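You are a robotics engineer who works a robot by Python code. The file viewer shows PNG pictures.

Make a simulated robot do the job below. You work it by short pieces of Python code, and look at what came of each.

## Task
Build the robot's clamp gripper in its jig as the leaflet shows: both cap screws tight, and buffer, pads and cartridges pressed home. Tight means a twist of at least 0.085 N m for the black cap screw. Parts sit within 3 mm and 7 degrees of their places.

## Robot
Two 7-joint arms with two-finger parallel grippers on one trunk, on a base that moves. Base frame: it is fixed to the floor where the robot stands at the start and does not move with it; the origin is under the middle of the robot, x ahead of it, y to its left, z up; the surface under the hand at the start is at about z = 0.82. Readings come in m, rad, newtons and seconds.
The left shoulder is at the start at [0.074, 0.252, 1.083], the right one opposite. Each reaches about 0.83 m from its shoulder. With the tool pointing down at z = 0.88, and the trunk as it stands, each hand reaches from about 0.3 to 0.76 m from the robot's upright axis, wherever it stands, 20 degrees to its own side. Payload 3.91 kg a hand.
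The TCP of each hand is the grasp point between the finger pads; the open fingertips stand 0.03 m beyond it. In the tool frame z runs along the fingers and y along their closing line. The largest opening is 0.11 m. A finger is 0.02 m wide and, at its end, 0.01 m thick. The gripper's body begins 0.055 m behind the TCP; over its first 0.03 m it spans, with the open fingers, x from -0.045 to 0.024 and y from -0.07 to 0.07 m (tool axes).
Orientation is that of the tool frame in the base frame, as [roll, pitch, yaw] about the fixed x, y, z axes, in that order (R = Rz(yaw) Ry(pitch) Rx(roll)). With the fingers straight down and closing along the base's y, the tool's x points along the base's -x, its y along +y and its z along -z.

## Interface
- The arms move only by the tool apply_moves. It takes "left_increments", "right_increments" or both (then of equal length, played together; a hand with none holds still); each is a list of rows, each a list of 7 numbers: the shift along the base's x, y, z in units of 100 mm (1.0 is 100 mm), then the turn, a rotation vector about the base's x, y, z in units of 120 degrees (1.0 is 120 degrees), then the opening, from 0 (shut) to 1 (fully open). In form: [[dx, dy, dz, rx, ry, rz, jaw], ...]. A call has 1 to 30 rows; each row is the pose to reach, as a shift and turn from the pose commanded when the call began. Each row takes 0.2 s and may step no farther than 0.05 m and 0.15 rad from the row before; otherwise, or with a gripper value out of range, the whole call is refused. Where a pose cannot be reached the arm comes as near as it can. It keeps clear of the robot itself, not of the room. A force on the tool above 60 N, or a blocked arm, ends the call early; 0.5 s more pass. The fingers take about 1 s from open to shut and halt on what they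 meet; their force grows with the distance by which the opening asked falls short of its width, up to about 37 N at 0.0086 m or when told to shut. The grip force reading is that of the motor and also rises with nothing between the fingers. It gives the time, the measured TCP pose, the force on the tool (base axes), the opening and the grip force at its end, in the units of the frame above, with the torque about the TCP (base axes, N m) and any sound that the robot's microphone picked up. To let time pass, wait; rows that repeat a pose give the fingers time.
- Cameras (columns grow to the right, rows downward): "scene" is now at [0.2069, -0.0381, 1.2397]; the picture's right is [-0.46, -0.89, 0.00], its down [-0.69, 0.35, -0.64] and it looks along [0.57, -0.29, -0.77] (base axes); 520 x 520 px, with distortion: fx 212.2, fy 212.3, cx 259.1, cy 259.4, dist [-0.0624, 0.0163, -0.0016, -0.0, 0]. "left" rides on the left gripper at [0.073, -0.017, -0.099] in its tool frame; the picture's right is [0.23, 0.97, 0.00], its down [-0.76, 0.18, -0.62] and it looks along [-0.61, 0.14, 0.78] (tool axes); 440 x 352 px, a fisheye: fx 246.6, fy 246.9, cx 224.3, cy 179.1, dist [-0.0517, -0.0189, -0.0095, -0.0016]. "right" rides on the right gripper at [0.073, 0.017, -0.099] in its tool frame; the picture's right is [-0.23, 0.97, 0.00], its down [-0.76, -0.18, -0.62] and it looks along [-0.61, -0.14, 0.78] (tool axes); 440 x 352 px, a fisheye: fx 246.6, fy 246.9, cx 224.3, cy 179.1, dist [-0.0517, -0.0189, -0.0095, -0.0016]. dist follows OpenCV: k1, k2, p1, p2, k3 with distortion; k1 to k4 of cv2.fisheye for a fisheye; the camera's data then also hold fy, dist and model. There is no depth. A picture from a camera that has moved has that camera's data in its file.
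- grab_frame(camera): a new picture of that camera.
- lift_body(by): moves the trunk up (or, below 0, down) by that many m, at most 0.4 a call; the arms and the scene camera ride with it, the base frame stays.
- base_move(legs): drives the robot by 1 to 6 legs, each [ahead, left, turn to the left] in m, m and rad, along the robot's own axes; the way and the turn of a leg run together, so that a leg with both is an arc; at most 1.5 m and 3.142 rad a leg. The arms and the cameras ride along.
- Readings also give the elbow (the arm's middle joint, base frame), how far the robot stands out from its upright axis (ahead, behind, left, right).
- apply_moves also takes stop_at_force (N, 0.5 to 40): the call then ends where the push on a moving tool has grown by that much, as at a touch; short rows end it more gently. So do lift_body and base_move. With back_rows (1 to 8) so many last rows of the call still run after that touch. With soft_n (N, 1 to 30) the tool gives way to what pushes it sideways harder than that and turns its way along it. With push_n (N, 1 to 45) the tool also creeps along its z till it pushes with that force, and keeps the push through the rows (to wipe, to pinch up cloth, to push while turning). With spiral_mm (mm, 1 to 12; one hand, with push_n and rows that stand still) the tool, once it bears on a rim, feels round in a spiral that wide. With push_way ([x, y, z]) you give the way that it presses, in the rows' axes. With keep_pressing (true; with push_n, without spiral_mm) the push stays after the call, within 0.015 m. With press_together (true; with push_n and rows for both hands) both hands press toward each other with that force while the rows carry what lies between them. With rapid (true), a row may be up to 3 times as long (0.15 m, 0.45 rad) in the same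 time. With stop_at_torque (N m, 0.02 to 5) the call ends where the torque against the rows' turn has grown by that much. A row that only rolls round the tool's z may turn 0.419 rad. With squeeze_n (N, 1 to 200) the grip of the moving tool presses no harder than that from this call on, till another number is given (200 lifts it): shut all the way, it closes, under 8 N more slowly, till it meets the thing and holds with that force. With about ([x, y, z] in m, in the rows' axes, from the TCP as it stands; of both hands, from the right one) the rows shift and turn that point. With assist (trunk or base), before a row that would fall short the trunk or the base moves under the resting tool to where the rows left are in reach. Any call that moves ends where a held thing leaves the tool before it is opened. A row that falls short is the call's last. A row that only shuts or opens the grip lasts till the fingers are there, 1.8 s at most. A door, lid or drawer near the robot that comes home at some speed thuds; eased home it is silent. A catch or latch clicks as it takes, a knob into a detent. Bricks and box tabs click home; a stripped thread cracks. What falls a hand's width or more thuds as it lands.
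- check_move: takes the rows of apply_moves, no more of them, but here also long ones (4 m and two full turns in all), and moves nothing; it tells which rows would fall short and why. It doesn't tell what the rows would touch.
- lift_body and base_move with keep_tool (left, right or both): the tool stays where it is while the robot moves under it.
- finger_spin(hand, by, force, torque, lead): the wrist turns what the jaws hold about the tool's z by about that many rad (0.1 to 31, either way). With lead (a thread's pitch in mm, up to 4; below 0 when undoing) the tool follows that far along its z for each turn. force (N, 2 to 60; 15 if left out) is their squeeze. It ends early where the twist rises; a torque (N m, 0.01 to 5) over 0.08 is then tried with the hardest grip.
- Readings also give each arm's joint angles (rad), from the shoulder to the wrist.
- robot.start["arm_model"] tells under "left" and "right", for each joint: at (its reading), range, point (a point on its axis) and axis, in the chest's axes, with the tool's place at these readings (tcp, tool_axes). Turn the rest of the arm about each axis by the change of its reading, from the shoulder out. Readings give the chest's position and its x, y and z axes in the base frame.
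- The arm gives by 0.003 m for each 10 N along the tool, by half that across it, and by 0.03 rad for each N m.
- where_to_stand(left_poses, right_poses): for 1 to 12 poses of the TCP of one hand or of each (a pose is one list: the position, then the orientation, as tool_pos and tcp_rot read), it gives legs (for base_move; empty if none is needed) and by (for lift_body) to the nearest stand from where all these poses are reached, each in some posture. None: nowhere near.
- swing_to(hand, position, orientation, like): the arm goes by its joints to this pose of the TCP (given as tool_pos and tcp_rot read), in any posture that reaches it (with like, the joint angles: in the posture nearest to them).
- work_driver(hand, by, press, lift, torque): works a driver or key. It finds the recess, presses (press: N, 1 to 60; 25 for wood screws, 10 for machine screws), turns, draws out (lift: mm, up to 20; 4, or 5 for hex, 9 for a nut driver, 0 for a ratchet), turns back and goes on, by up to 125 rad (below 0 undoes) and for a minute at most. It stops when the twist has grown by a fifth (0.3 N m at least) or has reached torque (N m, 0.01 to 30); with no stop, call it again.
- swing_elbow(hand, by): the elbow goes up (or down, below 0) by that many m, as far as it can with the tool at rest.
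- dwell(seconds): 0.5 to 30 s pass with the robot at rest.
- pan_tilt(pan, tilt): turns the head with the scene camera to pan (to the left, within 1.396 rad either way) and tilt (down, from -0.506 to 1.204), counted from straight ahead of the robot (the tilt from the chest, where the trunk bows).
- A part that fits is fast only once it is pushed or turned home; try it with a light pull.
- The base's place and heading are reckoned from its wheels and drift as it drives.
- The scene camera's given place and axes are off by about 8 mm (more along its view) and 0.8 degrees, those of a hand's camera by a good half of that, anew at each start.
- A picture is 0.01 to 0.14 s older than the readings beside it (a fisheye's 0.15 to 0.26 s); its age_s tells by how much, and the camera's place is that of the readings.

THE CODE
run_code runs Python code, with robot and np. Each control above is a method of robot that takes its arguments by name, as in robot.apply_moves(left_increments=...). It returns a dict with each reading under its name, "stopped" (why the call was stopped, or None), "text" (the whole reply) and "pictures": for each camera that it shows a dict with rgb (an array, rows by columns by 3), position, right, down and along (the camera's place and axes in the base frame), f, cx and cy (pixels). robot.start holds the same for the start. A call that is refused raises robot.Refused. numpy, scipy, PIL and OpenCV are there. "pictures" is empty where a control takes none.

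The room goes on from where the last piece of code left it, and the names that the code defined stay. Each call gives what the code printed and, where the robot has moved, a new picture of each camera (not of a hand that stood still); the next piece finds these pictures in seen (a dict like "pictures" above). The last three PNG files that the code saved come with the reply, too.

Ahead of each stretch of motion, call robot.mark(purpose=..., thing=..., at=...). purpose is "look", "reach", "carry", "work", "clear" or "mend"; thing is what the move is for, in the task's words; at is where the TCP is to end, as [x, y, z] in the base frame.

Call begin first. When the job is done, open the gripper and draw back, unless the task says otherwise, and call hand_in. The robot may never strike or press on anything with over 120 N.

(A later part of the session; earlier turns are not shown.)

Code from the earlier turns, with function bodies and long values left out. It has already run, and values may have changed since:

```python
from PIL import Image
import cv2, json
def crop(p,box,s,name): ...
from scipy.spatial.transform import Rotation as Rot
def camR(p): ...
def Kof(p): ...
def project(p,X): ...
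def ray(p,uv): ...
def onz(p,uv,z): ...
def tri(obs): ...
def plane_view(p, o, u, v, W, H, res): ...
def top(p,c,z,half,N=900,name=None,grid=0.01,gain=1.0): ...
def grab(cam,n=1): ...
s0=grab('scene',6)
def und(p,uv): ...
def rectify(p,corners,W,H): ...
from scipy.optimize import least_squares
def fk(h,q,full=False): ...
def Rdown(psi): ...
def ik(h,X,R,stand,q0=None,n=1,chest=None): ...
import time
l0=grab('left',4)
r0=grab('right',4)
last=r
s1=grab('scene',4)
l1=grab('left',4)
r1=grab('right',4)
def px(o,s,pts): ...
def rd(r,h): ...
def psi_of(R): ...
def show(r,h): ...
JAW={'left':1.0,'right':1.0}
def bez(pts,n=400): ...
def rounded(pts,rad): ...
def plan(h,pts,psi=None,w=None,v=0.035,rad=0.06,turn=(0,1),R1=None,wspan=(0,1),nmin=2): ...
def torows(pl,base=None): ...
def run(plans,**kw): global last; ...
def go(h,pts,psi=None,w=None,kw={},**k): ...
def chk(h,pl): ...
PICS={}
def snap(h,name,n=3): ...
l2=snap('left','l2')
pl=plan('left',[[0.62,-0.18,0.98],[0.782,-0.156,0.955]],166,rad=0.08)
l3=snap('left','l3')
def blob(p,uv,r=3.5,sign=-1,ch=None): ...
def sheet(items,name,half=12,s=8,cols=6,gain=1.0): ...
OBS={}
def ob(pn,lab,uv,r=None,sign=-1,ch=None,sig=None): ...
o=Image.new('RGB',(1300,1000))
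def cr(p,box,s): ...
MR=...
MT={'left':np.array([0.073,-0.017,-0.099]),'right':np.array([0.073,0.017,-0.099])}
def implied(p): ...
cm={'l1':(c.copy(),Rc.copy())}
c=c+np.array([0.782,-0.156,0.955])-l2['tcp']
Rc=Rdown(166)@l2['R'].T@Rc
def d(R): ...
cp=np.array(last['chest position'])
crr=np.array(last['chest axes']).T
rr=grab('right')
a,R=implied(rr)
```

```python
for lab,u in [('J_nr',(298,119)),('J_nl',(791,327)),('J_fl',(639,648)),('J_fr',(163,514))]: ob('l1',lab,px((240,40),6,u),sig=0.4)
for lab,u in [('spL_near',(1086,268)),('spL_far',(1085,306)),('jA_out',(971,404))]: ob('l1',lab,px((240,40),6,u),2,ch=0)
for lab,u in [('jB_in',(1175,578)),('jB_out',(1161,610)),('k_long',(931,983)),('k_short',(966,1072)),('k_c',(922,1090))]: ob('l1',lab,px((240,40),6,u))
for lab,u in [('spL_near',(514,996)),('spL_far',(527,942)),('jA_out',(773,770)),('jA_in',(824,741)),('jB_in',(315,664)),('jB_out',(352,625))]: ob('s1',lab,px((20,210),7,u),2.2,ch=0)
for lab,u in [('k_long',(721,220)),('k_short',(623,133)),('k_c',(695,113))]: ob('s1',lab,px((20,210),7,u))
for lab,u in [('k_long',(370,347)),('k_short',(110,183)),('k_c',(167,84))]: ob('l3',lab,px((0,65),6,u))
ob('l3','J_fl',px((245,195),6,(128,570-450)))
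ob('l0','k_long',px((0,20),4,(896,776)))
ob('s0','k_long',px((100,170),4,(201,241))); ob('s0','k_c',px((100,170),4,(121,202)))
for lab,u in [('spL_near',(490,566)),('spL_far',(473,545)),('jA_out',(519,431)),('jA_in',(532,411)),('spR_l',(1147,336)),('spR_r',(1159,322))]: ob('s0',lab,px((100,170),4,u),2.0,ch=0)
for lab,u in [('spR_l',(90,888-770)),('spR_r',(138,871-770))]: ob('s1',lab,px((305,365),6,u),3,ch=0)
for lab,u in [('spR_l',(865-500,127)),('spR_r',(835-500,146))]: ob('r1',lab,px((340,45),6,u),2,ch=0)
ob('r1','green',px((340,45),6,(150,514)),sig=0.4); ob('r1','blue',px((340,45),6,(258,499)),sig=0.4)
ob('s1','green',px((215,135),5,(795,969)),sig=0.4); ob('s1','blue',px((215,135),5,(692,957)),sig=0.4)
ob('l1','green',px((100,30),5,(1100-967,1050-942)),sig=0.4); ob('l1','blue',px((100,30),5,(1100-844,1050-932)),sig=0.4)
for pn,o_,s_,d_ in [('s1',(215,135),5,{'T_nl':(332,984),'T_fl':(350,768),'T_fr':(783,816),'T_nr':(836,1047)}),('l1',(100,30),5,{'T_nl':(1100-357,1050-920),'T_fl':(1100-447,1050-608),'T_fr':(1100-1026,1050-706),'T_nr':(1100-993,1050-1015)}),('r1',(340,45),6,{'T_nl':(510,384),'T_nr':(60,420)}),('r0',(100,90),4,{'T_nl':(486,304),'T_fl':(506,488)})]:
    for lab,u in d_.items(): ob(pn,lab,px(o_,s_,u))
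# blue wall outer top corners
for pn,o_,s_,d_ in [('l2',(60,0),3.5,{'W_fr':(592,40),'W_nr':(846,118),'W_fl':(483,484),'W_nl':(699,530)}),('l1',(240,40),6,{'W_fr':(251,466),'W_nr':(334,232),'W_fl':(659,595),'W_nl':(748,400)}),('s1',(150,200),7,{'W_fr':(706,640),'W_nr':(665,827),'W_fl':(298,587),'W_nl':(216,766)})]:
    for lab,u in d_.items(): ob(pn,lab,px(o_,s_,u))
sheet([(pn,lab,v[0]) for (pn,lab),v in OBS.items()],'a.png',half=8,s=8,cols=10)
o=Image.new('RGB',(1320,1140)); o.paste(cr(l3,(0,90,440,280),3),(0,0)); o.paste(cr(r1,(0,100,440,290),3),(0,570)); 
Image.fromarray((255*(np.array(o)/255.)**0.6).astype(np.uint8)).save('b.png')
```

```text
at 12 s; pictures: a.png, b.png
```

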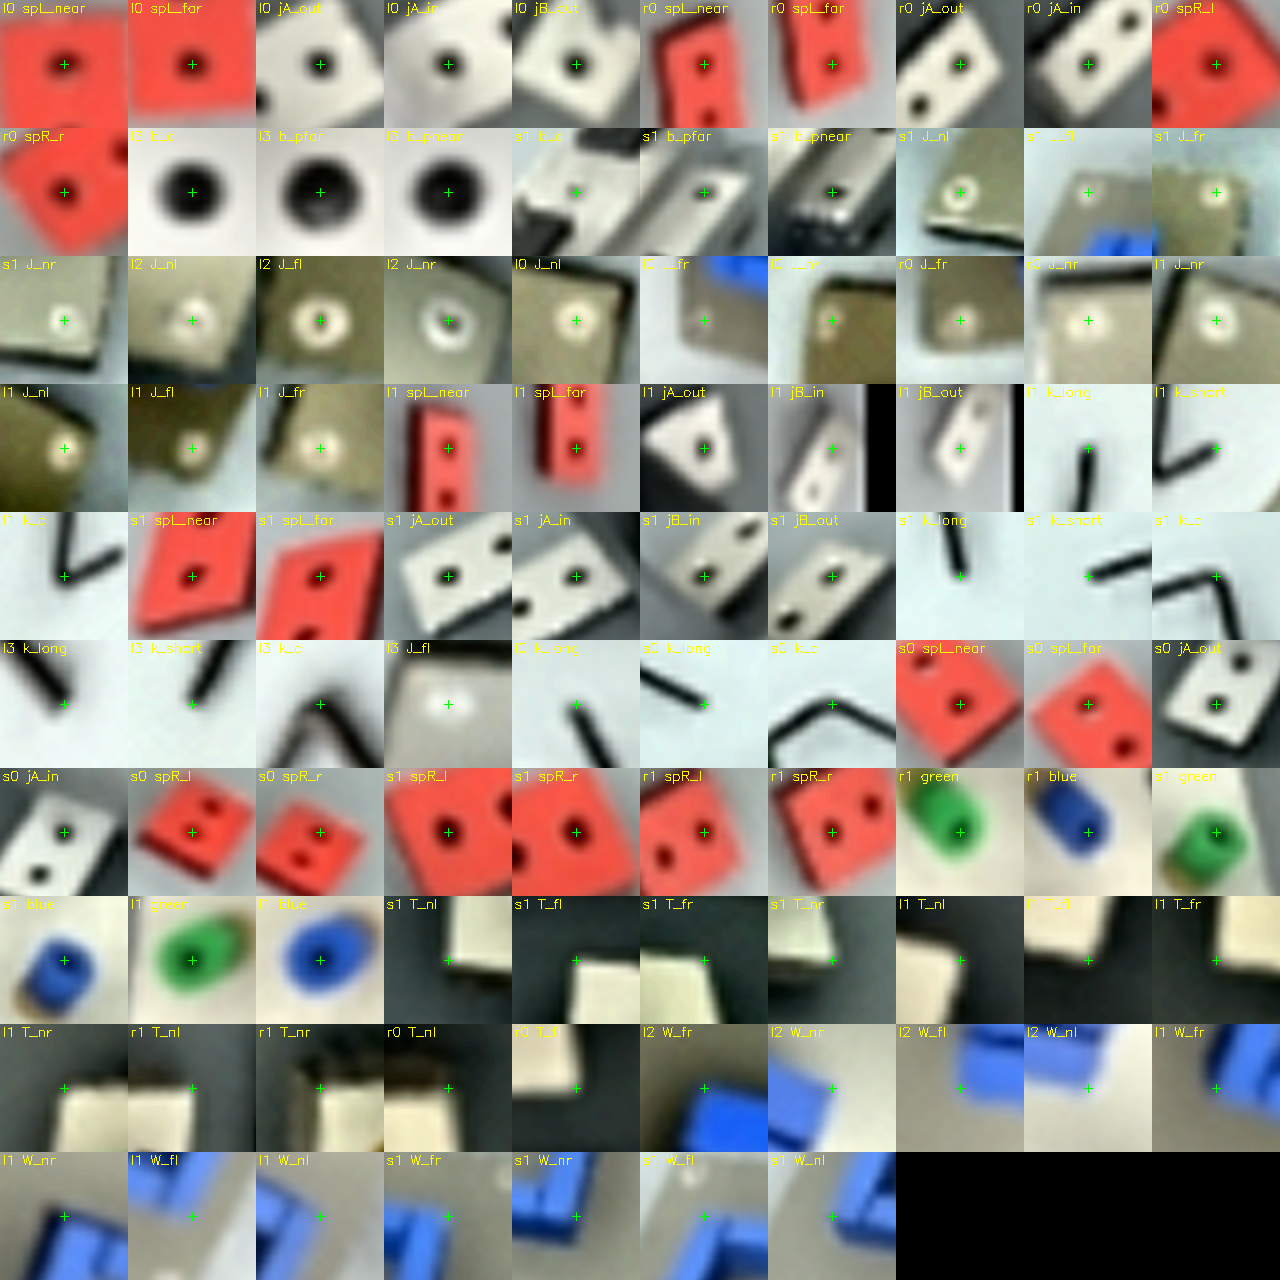

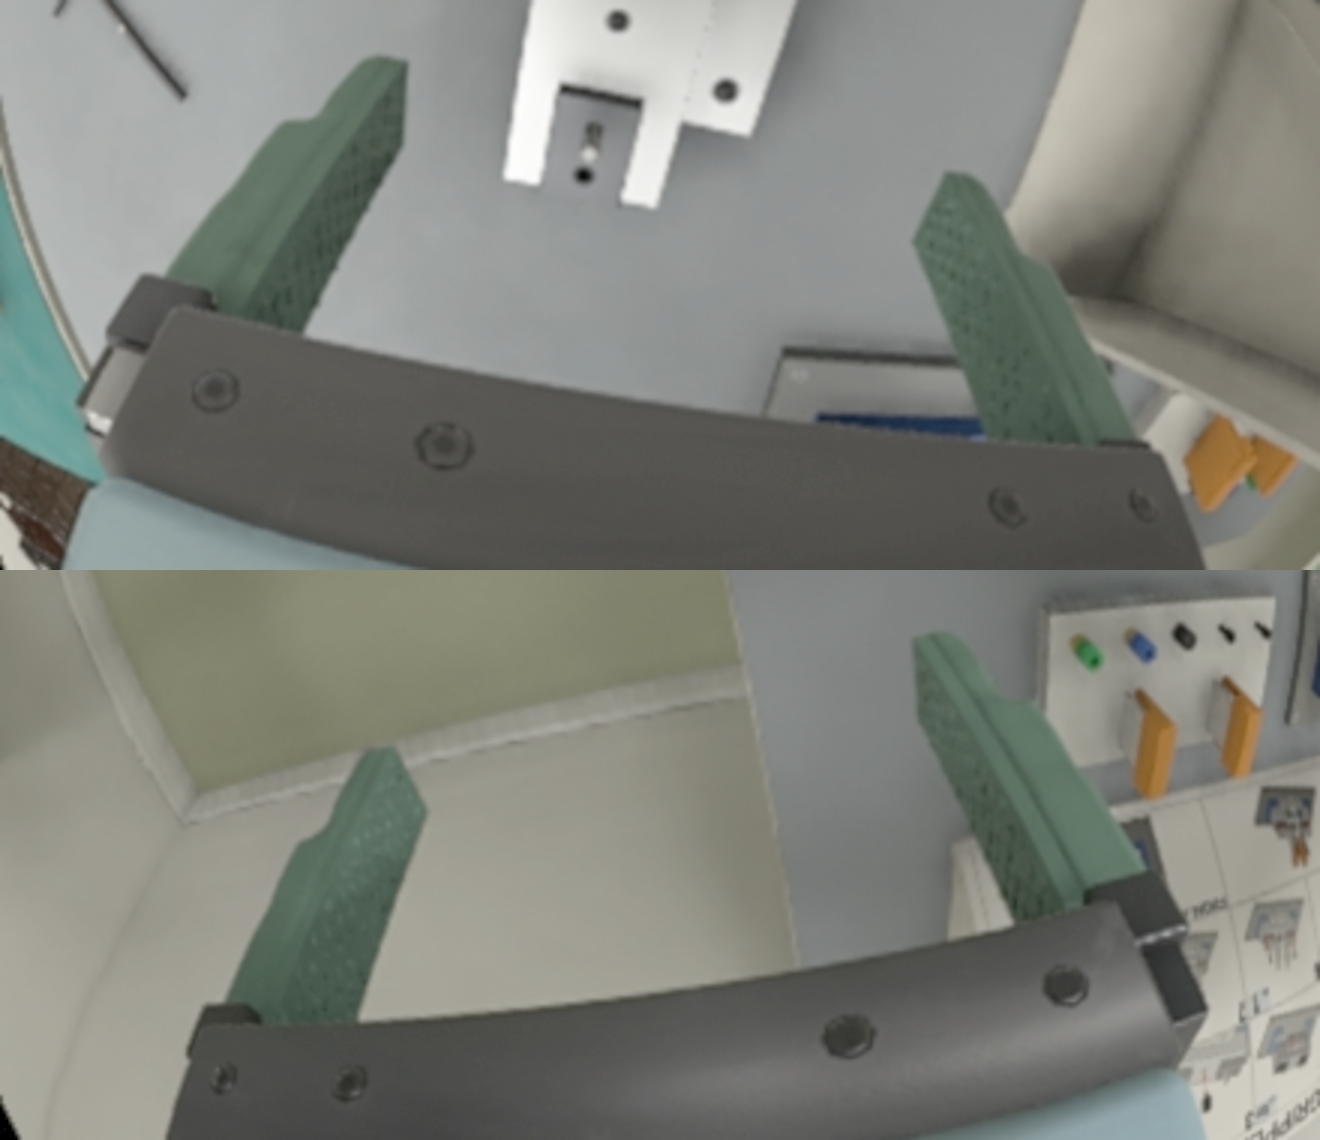

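```python
del OBS[('s0','spR_r')]
TOBS={'left':px((0,90),3,[(408,63),(404,146),(947,171),(913,241),(215,390),(444,445),(1008,506),(1143,504)]),
      'right':px((0,100),3,[(396,179),(428,242),(912,67),(918,148),(223,508),(350,513),(849,466),(1066,416)])}
def meanR(Rs): return Rot.from_matrix(np.array(Rs)).mean().as_matrix()
def fuse(p):
    a,R=implied(p); p['T0']=((a+p['tcp'])/2,meanR([R,p['R']]))
for p in PICS.values():
    if p['cam']!='scene': fuse(p)
def rv(v): return Rot.from_rotvec(v).as_matrix()
def mkcam(p,pos,R):
    q={k:p[k] for k in ('f','fy','cx','cy','dist','model','rgb')}; q['position']=pos; q['right'],q['down'],q['along']=R.T; return q
PAR={'left':np.zeros(6),'right':np.zeros(6),'scene':np.zeros(6),'odo':np.zeros(3),'tool':np.array([0.01,0.03,0.024,0.058,0.033,-0.066])}
def toolcam(h,par=None):
    m=(par or PAR)[h]; return MT[h]+m[:3],MR[h]@rv(m[3:])
def tcp_of(p,par=None):
    par=par or PAR; e=par.get('e_'+p['name'],np.zeros(6)); t,R=p['T0']; return t+e[:3],rv(e[3:])@R
def C(p,par=None):
    if isinstance(p,str): p=PICS[p]
    par=par or PAR; h=p['cam']
    if h=='scene':
        e=par.get('e_'+p['name'],np.zeros(6)); R0=Rot.from_matrix(camR(p)).as_matrix(); m=par[h]
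        pos=p['position']+R0@m[:3]+e[:3]; R=rv(e[3:])@R0@rv(m[3:])
    else:
        t,Rt=tcp_of(p,par); a,b=toolcam(h,par); pos=t+Rt@a; R=Rt@b
    if p.get('stand0'):
        o=par['odo']; Z=rv([0,0,o[2]]); pos=Z@pos+[o[0],o[1],0]; R=Z@R
    return mkcam(p,pos,R)
def CT(p,par=None):
    if isinstance(p,str): p=PICS[p]
    return mkcam(p,*toolcam(p['cam'],par))
SAMEZ=[['J_nl','J_nr','J_fl','J_fr'],['W_nl','W_nr','W_fl','W_fr'],['T_nl','T_nr','T_fl','T_fr'],['spL_near','spL_far','spR_l','spR_r'],['jA_in','jA_out','jB_in','jB_out'],['k_long','k_short','k_c'],['b_pfar','b_pnear'],['green','blue']]
EXTRA=[]
def solve(verbose=True):
    global PAR,COV
    labs=sorted({l for _,l in OBS}); pns=sorted({p for p,_ in OBS})
    for pn in pns: PAR.setdefault('e_'+pn,np.zeros(6))
    for l in labs:
        if l not in PAR:
            o=[(C(pn),v[0]) for (pn,ll),v in OBS.items() if ll==l]
            PAR[l]=tri(o)[0] if len(o)>1 else onz(o[0][0],o[0][1],0.85)
    keys=list(PAR); sz=np.cumsum([0]+[len(PAR[k]) for k in keys])
    un=lambda x:{k:x[sz[i]:sz[i+1]] for i,k in enumerate(keys)}
    by={pn:([l for (p,l) in OBS if p==pn]) for pn in pns}
    uv={pn:np.array([OBS[(pn,l)][0] for l in by[pn]]) for pn in pns}; sg={pn:np.array([OBS[(pn,l)][1] for l in by[pn]])[:,None] for pn in pns}
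    def tp(t): return np.array([[t[0],-.055,t[1]],[-t[0],-.055,t[1]],[t[0],.055,t[1]],[-t[0],.055,t[1]],[t[2],-t[3],t[5]],[t[2],-t[4],t[5]],[t[2],t[4],t[5]],[t[2],t[3],t[5]]])
    def f(x,v=False):
        par=un(x); out=[]
        for pn in pns:
            e=project(C(pn,par),np.array([par[l] for l in by[pn]]))-uv[pn]; out.append((e/sg[pn]).ravel())
            if v: print(pn,'rms %.2f'%np.sqrt((e**2).mean()),[(l,a.round(1).tolist()) for l,a in zip(by[pn],e) if np.abs(a).max()>1.0],(par['e_'+pn]*1000).round(1))
            out.append(par['e_'+pn]/np.r_[[0.0004]*3,[0.0012]*3])
        for h,pn in [('left','l1'),('right','r1')]:
            e=project(CT(pn,par),tp(par['tool']))-TOBS[h]; out.append((e/0.6).ravel())
            if v: print(h,'tool',e.round(1).tolist())
            out.append(par[h]/np.r_[[0.003]*3,[0.007]*3])
        out.append(par['scene']/np.r_[[0.007]*3,[0.012]*3]); out.append(par['odo']/[0.01,0.01,0.02])
        out.append((par['tool'][:3]-[0.01,0.03,0.024])/[0.002,0.0005,0.002])
        for g in SAMEZ:
            z=np.array([par[l][2] for l in g if l in par]); out.append((z-z.mean())/0.0001)
        for fn in EXTRA: out.append(np.ravel(fn(par)))
        return np.concatenate(out)
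    s=least_squares(f,np.concatenate([PAR[k] for k in keys]),loss='soft_l1',f_scale=2,x_scale=0.001,max_nfev=15)
    PAR=un(s.x); COV=un(np.sqrt(np.diag(np.linalg.pinv(s.jac.T@s.jac))))
    if verbose: f(s.x,True)
    for k in ['left','right','scene','odo','tool']: print(k,(PAR[k]*1000).round(1),'+-',(COV[k]*1000).round(1))
t=time.time(); solve(); print(time.time()-t)
for k in PAR:
    if len(PAR[k])==3: print(k,PAR[k],(COV[k]*1000).round(1))
```

```text
l0 rms 0.42 [('k_long', [0.8, 1.2])] [ 0.  -0.9  0.1 -1.  -0.5 -0.2]
l1 rms 1.41 [('jB_in', [-0.6, -2.4]), ('T_fl', [0.6, -2.0]), ('T_fr', [4.7, -6.2]), ('T_nr', [-2.8, -0.1]), ('W_fr', [0.0, 1.3]), ('W_nr', [0.1, 1.3])] [ 0.5 -0.9  0.1 -1.1 -1.3  0.5]
l2 rms 0.53 [('W_nr', [1.1, -0.7])] [-2.5 -2.2  0.1 -0.8  0.7 -0. ]
l3 rms 0.61 [('k_long', [1.5, 0.3]), ('J_fl', [1.0, 1.0])] [ 0.3 -2.9 -0.3 -1.2  0.   0.4]
r0 rms 0.75 [('T_nl', [-0.6, 3.1])] [-0.2  0.5  0.8  0.4 -0.4  2.2]
r1 rms 1.51 [('T_nl', [3.4, 1.7]), ('T_nr', [2.7, 2.2])] [ 1.2 -0.3  0.2 -0.4 -1.2 -1.6]
s0 rms 0.30 [] [ 0.1  0.1  0.   1.1 -0.4  0.2]
s1 rms 0.93 [('jB_in', [3.4, 1.7]), ('T_nl', [0.7, -1.1]), ('T_fr', [-2.3, 3.4]), ('T_nr', [2.9, -0.6])] [-0.1 -0.1 -0.2 -0.1  0.2 -0.3]
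left tool [[2.4, -0.2], [2.1, -0.2], [0.2, 0.7], [0.2, 0.6], [-0.0, -0.6], [-0.3, -0.3], [-0.5, 0.5], [-0.4, 0.7]]
right tool [[0.3, -1.1], [0.8, -0.3], [-0.6, 0.8], [-0.9, 0.1], [0.2, -0.5], [-0.4, -0.5], [-0.1, 0.2], [0.5, 0.3]]
left [-3.  -1.5  0.2 -2.2  1.5  1.5] +- [0.5 0.3 1.4 2.4 2.  1.6]
right [ 5.1  6.2 -0.8 -2.4  1.4  0.4] +- [0.5 0.4 1.4 3.1 2.4 1.7]
scene [-1.4  3.2 -0.8 -0.6 -1.4  1.1] +- [1.2 1.8 1.4 3.3 2.3 2. ]
odo [ 2.1 -1.8  1.7] +- [1.1 1.3 1.9]
tool [  9.4  27.7  21.6  47.3  26.  -64.3] +- [0.2 1.4 0.7 0.7 0.4 1.5]
1.3014400005340576
odo [ 0.0021 -0.0018  0.0017] [1.1 1.3 1.9]
J_fl [ 0.6096 -0.2099  0.831 ] [0.8 1.1 1.7]
J_fr [ 0.5868 -0.3811  0.831 ] [0.9 0.9 1.7]
J_nl [ 0.4891 -0.1949  0.831 ] [0.8 1.1 1.7]
J_nr [ 0.4663 -0.3645  0.831 ] [0.7 0.8 1.7]
T_fl [ 0.5689 -0.4443  0.8485] [2.2 1.  2.9]
T_fr [ 0.535  -0.6277  0.8483] [7.  4.6 2.9]
T_nl [ 0.4661 -0.4298  0.8491] [1.3 0.9 3. ]
T_nr [ 0.4396 -0.6271  0.8479] [1.3 2.6 3. ]
W_fl [ 0.5812 -0.2246  0.8485] [1.  1.3 2. ]
W_fr [ 0.5634 -0.3624  0.8485] [1.  0.9 2. ]
W_nl [ 0.5121 -0.2154  0.8485] [0.9 1.3 2. ]
W_nr [ 0.4937 -0.3533  0.8485] [1. 1. 2.]
b_c [ 0.7848 -0.1398  0.8568] [0.6 1.3 2. ]
b_pfar [ 0.7947 -0.1813  0.8442] [0.6 1.3 1.9]
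b_pnear [ 0.7561 -0.171   0.8441] [0.7 1.3 1.9]
blue [ 0.4708 -0.5706  0.8561] [1.  0.8 2. ]
green [ 0.4654 -0.6101  0.8561] [1.  0.9 2. ]
jA_in [ 0.5033 -0.1152  0.8284] [1.  1.1 1.9]
jA_out [ 0.4911 -0.1034  0.8324] [1.  1.2 1.8]
jB_in [0.5159 0.054  0.8369] [3.6 5.2 2.4]
jB_out [0.5392 0.0682 0.8325] [1.3 1.6 1.9]
k_c [0.8367 0.0932 0.8229] [1.2 2.2 2. ]
k_long [0.7609 0.044  0.8228] [1.1 1.9 2. ]
k_short [0.8216 0.1251 0.8229] [1.4 2.5 2. ]
spL_far [ 0.4353 -0.0528  0.8297] [1.1 1.2 1.7]
spL_near [ 0.4198 -0.0572  0.8297] [1.1 1.2 1.7]
spR_l [ 0.3735 -0.4935  0.8297] [0.8 0.8 1.7]
spR_r [ 0.3784 -0.5087  0.8297] [0.8 0.8 1.7]
at 12 s; pictures: none, as the robot has not moved
```

```python
import inspect
_ls=least_squares
def least_squares(f,x0,**k):
    if k.get('loss')=='soft_l1' and k.get('x_scale')==0.001: k.update(loss='linear',max_nfev=60)
    return _ls(f,x0,**k)
solve()
for k in PAR:
    if len(PAR[k])==3: print(k,PAR[k],(COV[k]*1000).round(1))
```

```text
l0 rms 0.25 [] [ 0.2 -0.1  0.3 -0.9 -0.9  0. ]
l1 rms 0.25 [] [-0.   0.1 -0.1  0.1  0.2  0.9]
l2 rms 0.21 [] [-0.2 -0.   0.  -0.1  0.3 -0.6]
l3 rms 0.31 [] [ 0.1 -0.1 -0.3 -0.3 -0.4  0.2]
r0 rms 0.19 [] [-0.2  0.1 -0.  -0.2  0.1  0.6]
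r1 rms 0.14 [] [ 0.1 -0.   0.   0.1 -0.3 -0.4]
s0 rms 0.13 [] [ 0.  -0.   0.1 -0.2 -0.4 -0. ]
s1 rms 0.20 [] [-0.   0.1 -0.1  0.1  0.5  0. ]
left tool [[0.2, -0.3], [0.1, -0.3], [-0.3, 0.3], [-0.2, 0.2], [-0.1, -0.2], [-0.0, -0.0], [-0.1, 0.1], [0.0, 0.2]]
right tool [[-0.3, -0.8], [0.3, 0.0], [0.3, 0.7], [-0.1, -0.0], [0.2, 0.2], [-0.2, 0.0], [-0.1, -0.0], [-0.1, -0.2]]
left [-3.4 -0.6  3.6 -4.1  1.8  4.4] +- [0.4 0.2 0.6 2.  1.3 1.3]
right [ 4.5  4.6  2.2 -0.4  9.2  2.4] +- [0.4 0.3 0.6 2.5 1.8 1.3]
scene [-5.7  3.5  1.6 -5.6  0.9  5.1] +- [1.  1.5 0.8 3.  1.9 1.5]
odo [1.8 1.9 0.7] +- [0.8 1.1 1.7]
tool [  9.3  29.8  23.6  45.   24.7 -62.8] +- [0.2 0.5 0.6 0.5 0.3 0.7]
odo [0.0018 0.0019 0.0007] [0.8 1.1 1.7]
J_fl [ 0.6106 -0.2064  0.8266] [0.5 0.6 0.9]
J_fr [ 0.5874 -0.3772  0.8266] [0.7 0.6 0.9]
J_nl [ 0.49   -0.1902  0.8266] [0.5 0.6 0.9]
J_nr [ 0.4667 -0.3606  0.8266] [0.5 0.5 0.9]
T_fl [ 0.5786 -0.4412  0.8323] [1.2 0.8 1.4]
T_fr [ 0.5505 -0.6401  0.8323] [1.3 1.2 1.4]
T_nl [ 0.4693 -0.4254  0.8323] [0.9 0.7 1.4]
T_nr [ 0.4414 -0.6239  0.8323] [0.9 0.8 1.4]
W_fl [ 0.5834 -0.2185  0.8405] [0.7 0.9 1.3]
W_fr [ 0.5647 -0.3589  0.8405] [0.6 0.6 1.3]
W_nl [ 0.5132 -0.209   0.8405] [0.7 0.9 1.3]
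W_nr [ 0.4941 -0.3493  0.8405] [0.6 0.6 1.3]
b_c [ 0.7836 -0.138   0.8533] [0.6 0.5 1.3]
b_pfar [ 0.7934 -0.1795  0.8408] [0.5 0.5 1.1]
b_pnear [ 0.7547 -0.1691  0.8408] [0.6 0.5 1.1]
blue [ 0.47   -0.5669  0.854 ] [0.7 0.6 1.2]
green [ 0.4645 -0.6064  0.854 ] [0.8 0.7 1.2]
jA_in [ 0.5036 -0.1098  0.8256] [0.7 0.6 1. ]
jA_out [ 0.4933 -0.0973  0.8256] [0.6 0.7 1. ]
jB_in [0.5263 0.0789 0.8256] [1.  1.3 1.1]
jB_out [0.5425 0.0755 0.8256] [0.9 1.  1.1]
k_c [0.8365 0.0955 0.8202] [1.1 1.4 1.2]
k_long [0.7608 0.0469 0.8202] [0.9 1.1 1.2]
k_short [0.8207 0.1254 0.8202] [1.1 1.7 1.2]
spL_far [ 0.4364 -0.047   0.8256] [0.7 0.7 1. ]
spL_near [ 0.4209 -0.0514  0.8256] [0.7 0.7 1. ]
spR_l [ 0.3727 -0.489   0.8256] [0.6 0.6 1. ]
spR_r [ 0.3777 -0.5043  0.8256] [0.6 0.6 1. ]
at 12 s; pictures: none, as the robot has not moved
```

```python
def ax(a): a=np.radians(a); return np.array([np.cos(a),np.sin(a),0]),np.array([-np.sin(a),np.cos(a),0])
def oview(cam,c,ang,hw,hh,s=8,grid=5,gam=1.0,uv=None):
    # picture right = direction ang, up = ang+90; sizes in mm, s px per mm
    u,v=ax(ang) if uv is None else map(np.array,uv); c=np.array(c,float)
    im=plane_view(cam,c-u*hw/1000+v*hh/1000,u,-v,int(2*hw*s),int(2*hh*s),0.001/s)
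    im=(255*(im/255.)**gam).astype(np.uint8)
    if grid:
        for a in np.arange(-(hw//grid)*grid,hw+0.1,grid):
            for b in np.arange(-(hh//grid)*grid,hh+0.1,grid):
                cv2.circle(im,(int(round((a+hw)*s)),int(round((hh-b)*s))),2 if a==0 and b==0 else 1,(0,255,255),-1)
            if a%(2*grid)==0: cv2.putText(im,'%d'%a,(int((a+hw)*s)-8,12),0,0.4,(255,255,0),1)
        for b in np.arange(-(hh//grid)*grid,hh+0.1,grid):
            if b%(2*grid)==0: cv2.putText(im,'%d'%b,(0,int((hh-b)*s)+4),0,0.4,(255,255,0),1)
    return im
def save(name,*ims,axis=0):
    if axis==0:
        W=max(i.shape[1] for i in ims); o=np.vstack([np.pad(i,((0,4),(0,W-i.shape[1]),(0,0))) for i in ims])
    else:
        H=max(i.shape[0] for i in ims); o=np.hstack([np.pad(i,((0,H-i.shape[0]),(0,4),(0,0))) for i in ims])
    Image.fromarray(o).save(name)
from scipy.ndimage import map_coordinates
def samp(cam,X,ch=None):
    m=project(cam,X); g=cam['rgb'].astype(float); g=g.mean(2) if ch is None else (g[...,ch] if isinstance(ch,int) else g@np.array(ch,float))
    return map_coordinates(g,[m[...,1],m[...,0]],order=3,mode='nearest')
def edge(cam,A,B,n,rng=2.5,ch=None,sign=0,parts=1):
    # offset (mm) along n of the strongest edge near the segment A-B
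    A,B,n=map(np.array,(A,B,n)); o=np.arange(-rng,rng+1e-6,0.05); res=[]
    for k in range(parts):
        t=np.linspace(k/parts,(k+1)/parts,30)
        X=A+t[:,None,None]*(B-A)+o[None,:,None]*n/1000
        g=np.gradient(samp(cam,X,ch).mean(0)); g=np.abs(g) if sign==0 else g*sign
        i=g.argmax(); a=i; b=i
        while a>0 and g[a-1]>0.5*g[i]: a-=1
        while b<len(g)-1 and g[b+1]>0.5*g[i]: b+=1
        w=g[a:b+1]-0.5*g[i]; res.append((o[a:b+1]*w).sum()/w.sum())
    return np.round(res,2) if parts>1 else round(res[0],2)
Wc=np.mean([PAR[k] for k in ['W_nl','W_nr','W_fl','W_fr']],0)
jd=PAR['J_fr']+PAR['J_nr']-PAR['J_fl']-PAR['J_nl']; JA=np.degrees(np.arctan2(jd[1],jd[0])); print(Wc,JA)
save('a.png',oview(C('l3'),PAR['b_c'],-15.04,75,55,7))
save('b.png',oview(C('l2'),Wc,JA,80,45,7),oview(C('l1'),Wc,JA,80,45,7,gam=0.7))
```

```text
[ 0.5389 -0.2839  0.8405] -97.76415895762129
at 12 s; pictures: a.png, b.png
```

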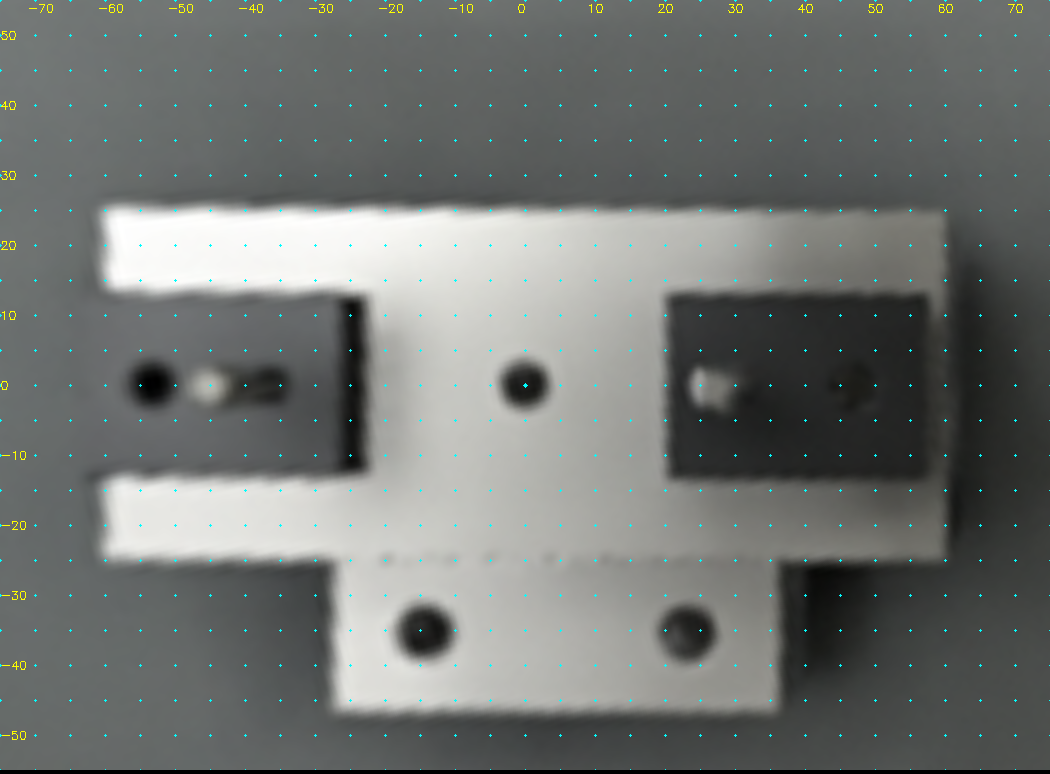

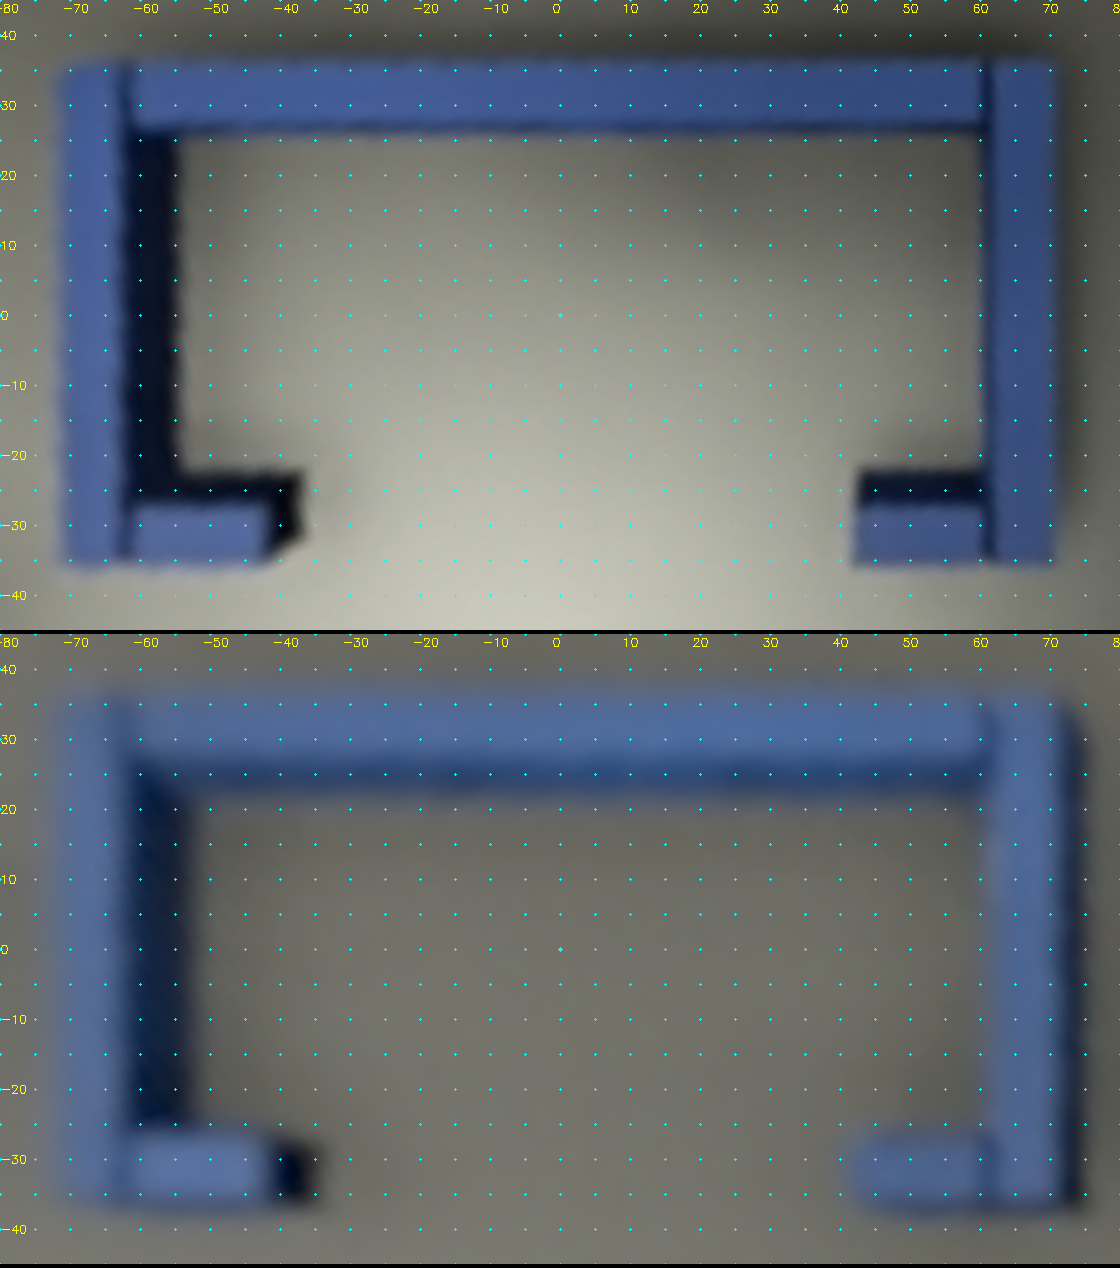

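```python
def pose(h):
    p=robot.grab_frame(camera=h)['pictures'][h]; p=dict(p); p['cam']=h; p['tcp'],p['R']=rd(last,h); fuse(p); return p['T0']
src_plan=plan
_rd=rd
def plan(h,pts,psi=None,w=None,start=None,**k):
    global rd
    T=start or pose(h)
    rd=lambda r,hh:T
    try: return src_plan(h,pts,psi,w,**k)
    finally: rd=_rd
def snap(h,name,n=3):
    p=grab(h,n); p['cam']=h; p['name']=name
    if h!='scene':
        p['tcp'],p['R']=rd(last,h); p['w']=last[h+'_gripper_width']; p['q']=last[h+'_joint angles']; p['chest']=(np.array(last['chest position']),np.array(last['chest axes']).T); fuse(p)
        a,R=fk(h,p['q']); print(name,'fused',p['T0'][0],d(p['T0'][1]),'fk',p['chest'][0]+p['chest'][1]@a,d(p['chest'][1]@R))
    PICS[name]=p; return p
u,v=ax(-15.04); c3=C('l3'); bc=PAR['b_c']; mm=0.001; Z=np.array([0,0,1.])
print('back',edge(c3,bc-55*mm*u+25*mm*v,bc+55*mm*u+25*mm*v,v,parts=4))
bp=bc.copy(); bp[2]=PAR['b_pfar'][2]
print('port',edge(c3,bp-30*mm*u-47*mm*v,bp+30*mm*u-47*mm*v,v,parts=3), [(PAR[k]-bc)@np.array([u,v]).T*1000 for k in ['b_pfar','b_pnear']])
G=bc-11.5*mm*v; G[2]=0.8635; print(G)
go('left',[G+[0,0,0.035],G],164.9,0.1,v=0.025,wspan=(0.0,1))
l4=snap('left','l4')
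save('a.png',oview(C('l4'),bc,-15.04,75,70,7))
```

```text
back [ 0.22  0.2   0.04 -0.07]
port [-2.17 -2.21 -2.24] [array([ 20.259 , -37.5784]), array([-19.8225, -37.5305])]
[ 0.7806 -0.1491  0.8635]
left t 13.3 pos [ 0.7802 -0.1496  0.8606] psi 165.22 tilt [ 0.   -0.21] F [0.5, -0.1, 0.2] T [0.02, -0.02, 0.03] w 0.1002 ff 0.0 q [ 2.14  0.48 -1.8   0.78 -1.4   1.44  0.17] stopped: None
   > left joints allow a turn about the tool's z of: [3.142, -2.793]
l4 fused [ 0.7806 -0.1491  0.8613] [165.23   0.03  -0.23] fk [ 0.7812 -0.1498  0.862 ] [165.24   0.03  -0.28]
at 13 s; pictures: scene, left, a.png
```

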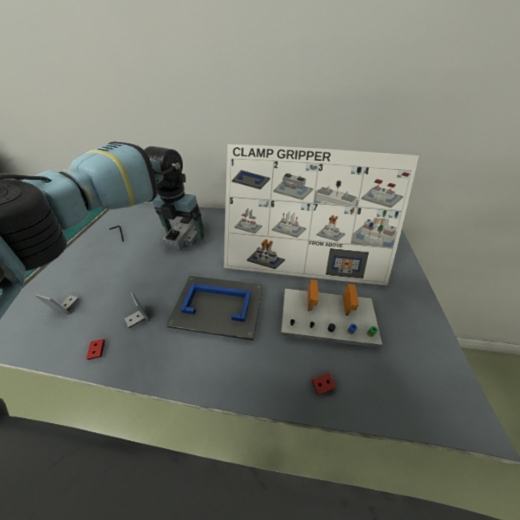

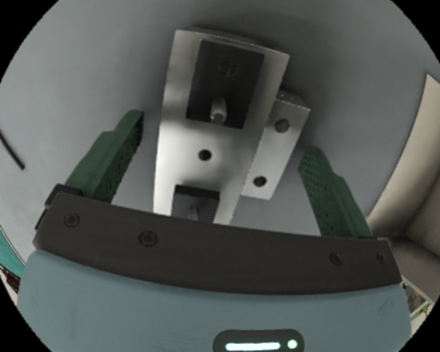

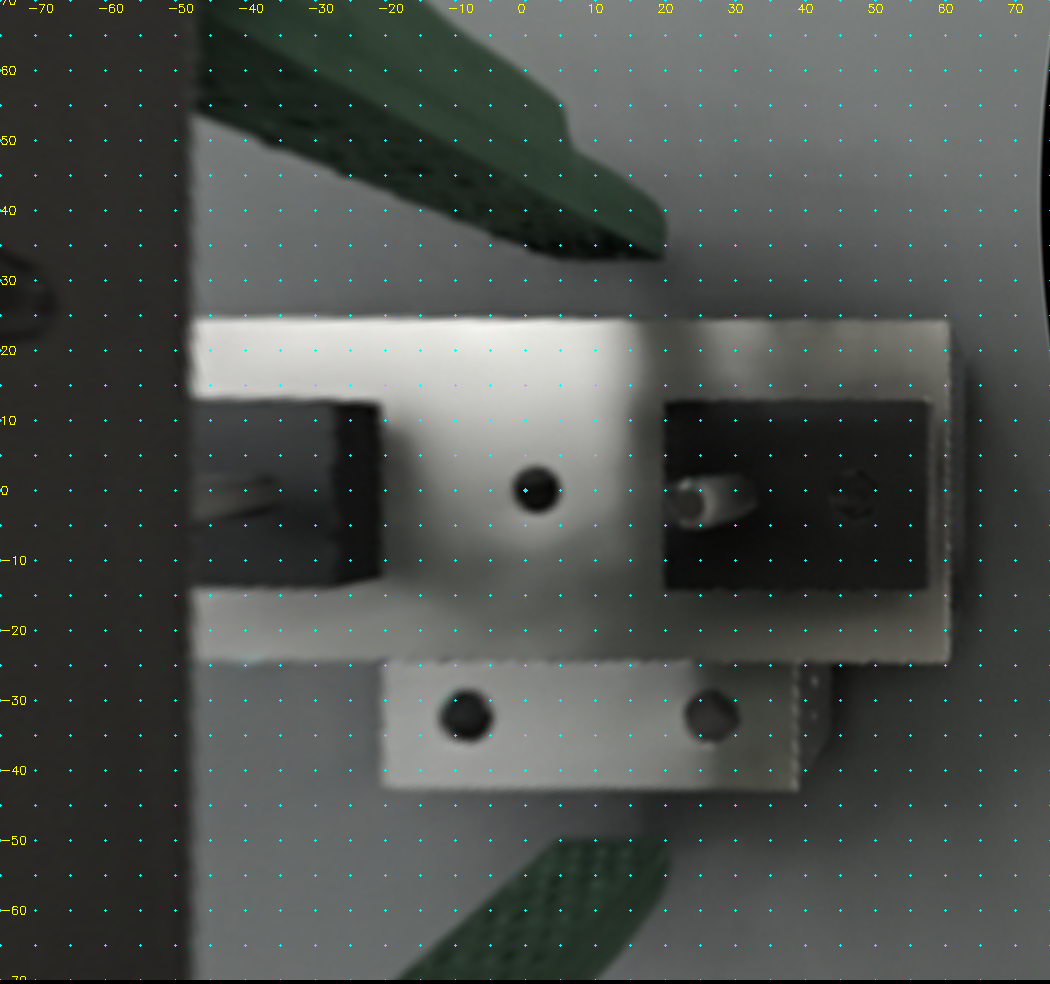

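```python
for lab,uu in [('b_c',(205,155)),('b_pfar',(282,125)),('b_pnear',(260,181))]: print(ob('l4',lab,uu,9.5))
solve()
for k in ['b_c','b_pfar','b_pnear','J_fl','W_fl','k_c','spL_far']: print(k,PAR[k],(COV[k]*1000).round(1))
print(tcp_of(l4)[0])
```

```text
[204.6261 154.7605]
[280.5342 123.6968]
[259.4498 180.9313]
l0 rms 0.25 [] [ 0.2 -0.   0.3 -0.8 -1.   0.1]
l1 rms 0.26 [] [-0.   0.  -0.2 -0.2  0.1  0.8]
l2 rms 0.20 [] [-0.2  0.  -0.  -0.1  0.3 -0.6]
l3 rms 0.34 [] [ 0.5 -0.1 -0.6 -0.3 -0.7  0.6]
l4 rms 0.18 [] [-0.4  0.   0.5 -0.3 -0.  -0.5]
r0 rms 0.19 [] [-0.2  0.1  0.1 -0.1  0.1  0.6]
r1 rms 0.14 [] [ 0.1 -0.   0.  -0.1 -0.2 -0.3]
s0 rms 0.15 [] [-0.  -0.   0.1 -0.4 -0.4  0.1]
s1 rms 0.21 [] [-0.   0.1 -0.2  0.2  0.6 -0.1]
left tool [[0.2, -0.3], [0.1, -0.3], [-0.2, 0.3], [-0.1, 0.2], [-0.1, -0.1], [-0.0, -0.0], [-0.0, 0.1], [0.0, 0.1]]
right tool [[-0.2, -0.8], [0.3, 0.1], [0.4, 0.7], [-0.0, -0.0], [0.2, 0.2], [-0.2, 0.0], [-0.1, -0.0], [-0.1, -0.2]]
left [-3.7 -0.6  3.5 -2.2  1.9  4.9] +- [0.4 0.2 0.6 1.8 1.3 1.3]
right [4.2 4.7 2.1 1.5 8.3 2.2] +- [0.4 0.3 0.6 2.4 1.8 1.3]
scene [-5.8  2.9  1.7 -7.9  1.3  5.2] +- [1.  1.4 0.8 2.8 1.9 1.5]
odo [1.8 2.2 0.6] +- [0.8 1.1 1.6]
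tool [  9.3  29.8  23.3  45.   24.7 -62.8] +- [0.2 0.5 0.6 0.5 0.3 0.7]
b_c [ 0.7838 -0.1381  0.8523] [0.5 0.3 1. ]
b_pfar [ 0.7939 -0.1792  0.8389] [0.4 0.4 1. ]
b_pnear [ 0.7546 -0.1693  0.8389] [0.6 0.3 1. ]
J_fl [ 0.6107 -0.2063  0.8259] [0.5 0.5 0.9]
W_fl [ 0.5834 -0.2183  0.8398] [0.7 0.9 1.2]
k_c [0.8369 0.096  0.819 ] [1.  1.4 1.1]
spL_far [ 0.4362 -0.0468  0.8251] [0.7 0.7 1. ]
[ 0.7801 -0.1491  0.8618]
at 13 s; pictures: none, as the robot has not moved
```

```python
def grip(h,w,n=1,**kw):
    global last
    last=robot.apply_moves(**{h+'_increments':[[0,0,0,0,0,0,w/0.11]]*n},**kw); JAW[h]=w/0.11; show(last,h); return last
grip('left',0.0)
l5=snap('left','l5')
def toolview(p,c,hw,hh,s=8,gam=1.0,grid=5):  # view along tool z; right = tool x, up = -tool y
    return oview(CT(p),c,0,hw,hh,s,grid,gam,uv=([1,0,0.],[0,-1.,0]))
save('a.png',toolview(l5,[0,-0.012,0.0095],75,60,7))
```

```text
left t 14.4 pos [ 0.7801 -0.1499  0.8607] psi 164.70 tilt [-0.07 -0.25] F [-2.5, -0.7, 0.0] T [0.06, -0.3, 0.02] w 0.0746 ff 37.3 q [ 2.14  0.48 -1.8   0.78 -1.4   1.44  0.16] stopped: None
   > left_mean force: [-0.06, -0.26, 0.08]
   > right_mean force: [0.02, -0.06, -0.19]
   > left joints allow a turn about the tool's z of: [3.142, -2.793]
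l5 fused [ 0.7799 -0.1497  0.8611] [164.69  -0.08  -0.31] fk [ 0.781  -0.1501  0.8625] [164.72  -0.03  -0.34]
at 14 s; pictures: scene, left, a.png
```

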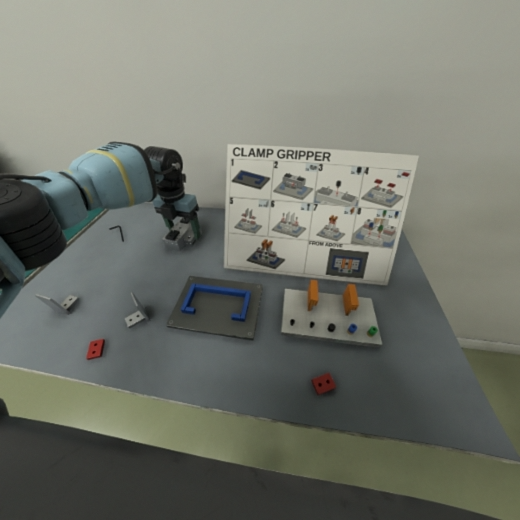

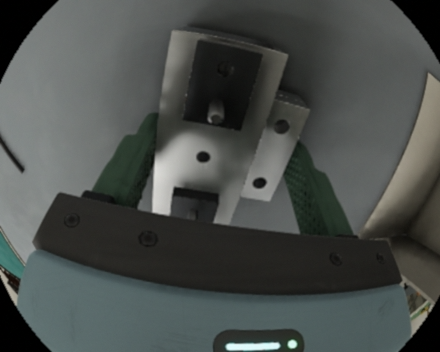

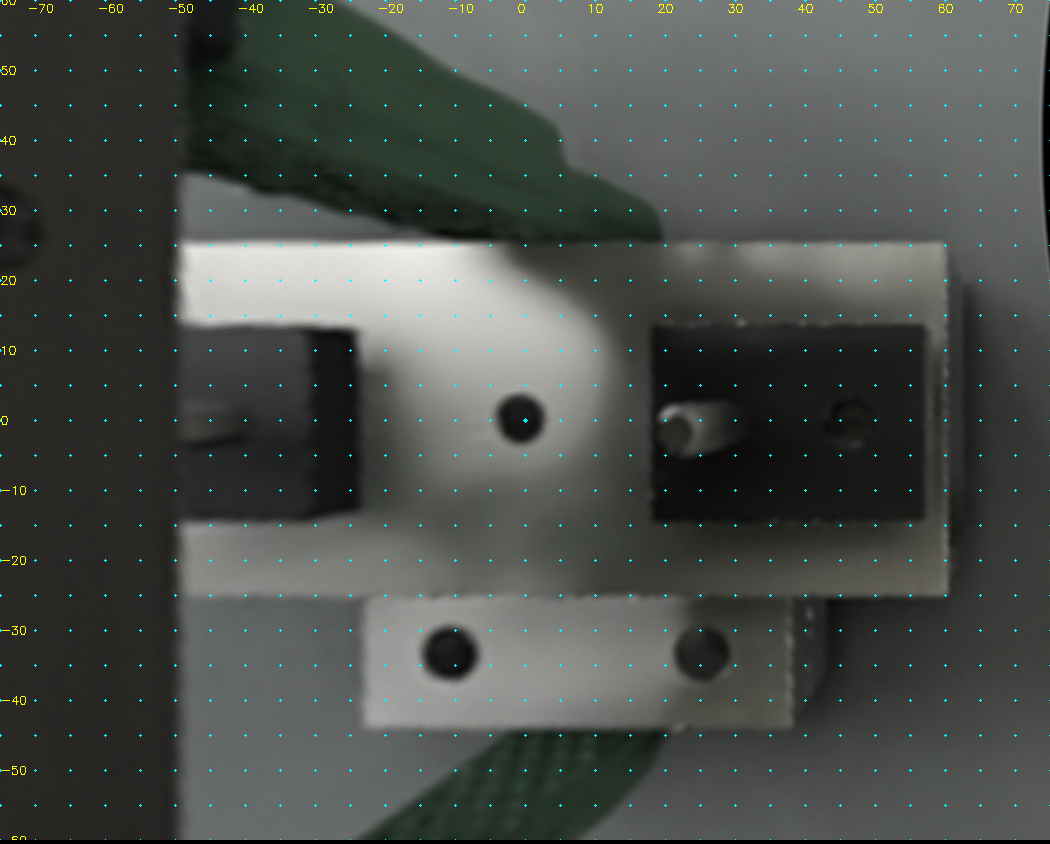

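```python
Wc=np.mean([PAR[k] for k in ['W_nl','W_nr','W_fl','W_fr']],0)
jd=PAR['J_fr']+PAR['J_nr']-PAR['J_fl']-PAR['J_nl']; JA=np.degrees(np.arctan2(jd[1],jd[0])); U,V=ax(JA); print(Wc,JA,np.mean([PAR[k] for k in ['J_nl','J_nr','J_fl','J_fr']],0))
T=Wc-12.3*mm*V-0.4*mm*U; T[2]=0.892
robot.mark(purpose='carry',thing='gripper body',at=[T[0],T[1],0.87])
p0=pose('left')[0]
go('left',[[p0[0],p0[1],0.955],[0.62,-0.195,0.955],[T[0],T[1],0.945],T],JA+180,v=0.03,rad=0.05,turn=(0.2,0.9))
l6=snap('left','l6'); s6=snap('scene','s6')
save('a.png',toolview(l6,[0,-0.012,0.0085],80,55,7),oview(C('l6'),Wc,JA,80,45,7,gam=0.7))
```

```text
[ 0.5388 -0.2839  0.8398] -97.83022370435216 [ 0.5386 -0.2836  0.8259]
left t 18.4 pos [ 0.5289 -0.282   0.8914] psi 82.43 tilt [-0.11 -0.1 ] F [-0.5, 1.3, -5.9] T [0.02, 0.05, 0.02] w 0.0746 ff 36.9 q [ 2.27  0.69 -1.78  2.02 -1.5   1.42 -0.25] stopped: None
   > left joints allow a turn about the tool's z of: [2.618, -3.491]
l6 fused [ 0.5289 -0.282   0.8913] [82.4  -0.06 -0.09] fk [ 0.5277 -0.2815  0.891 ] [82.42 -0.04 -0.05]
at 18 s; pictures: scene, left, a.png
```

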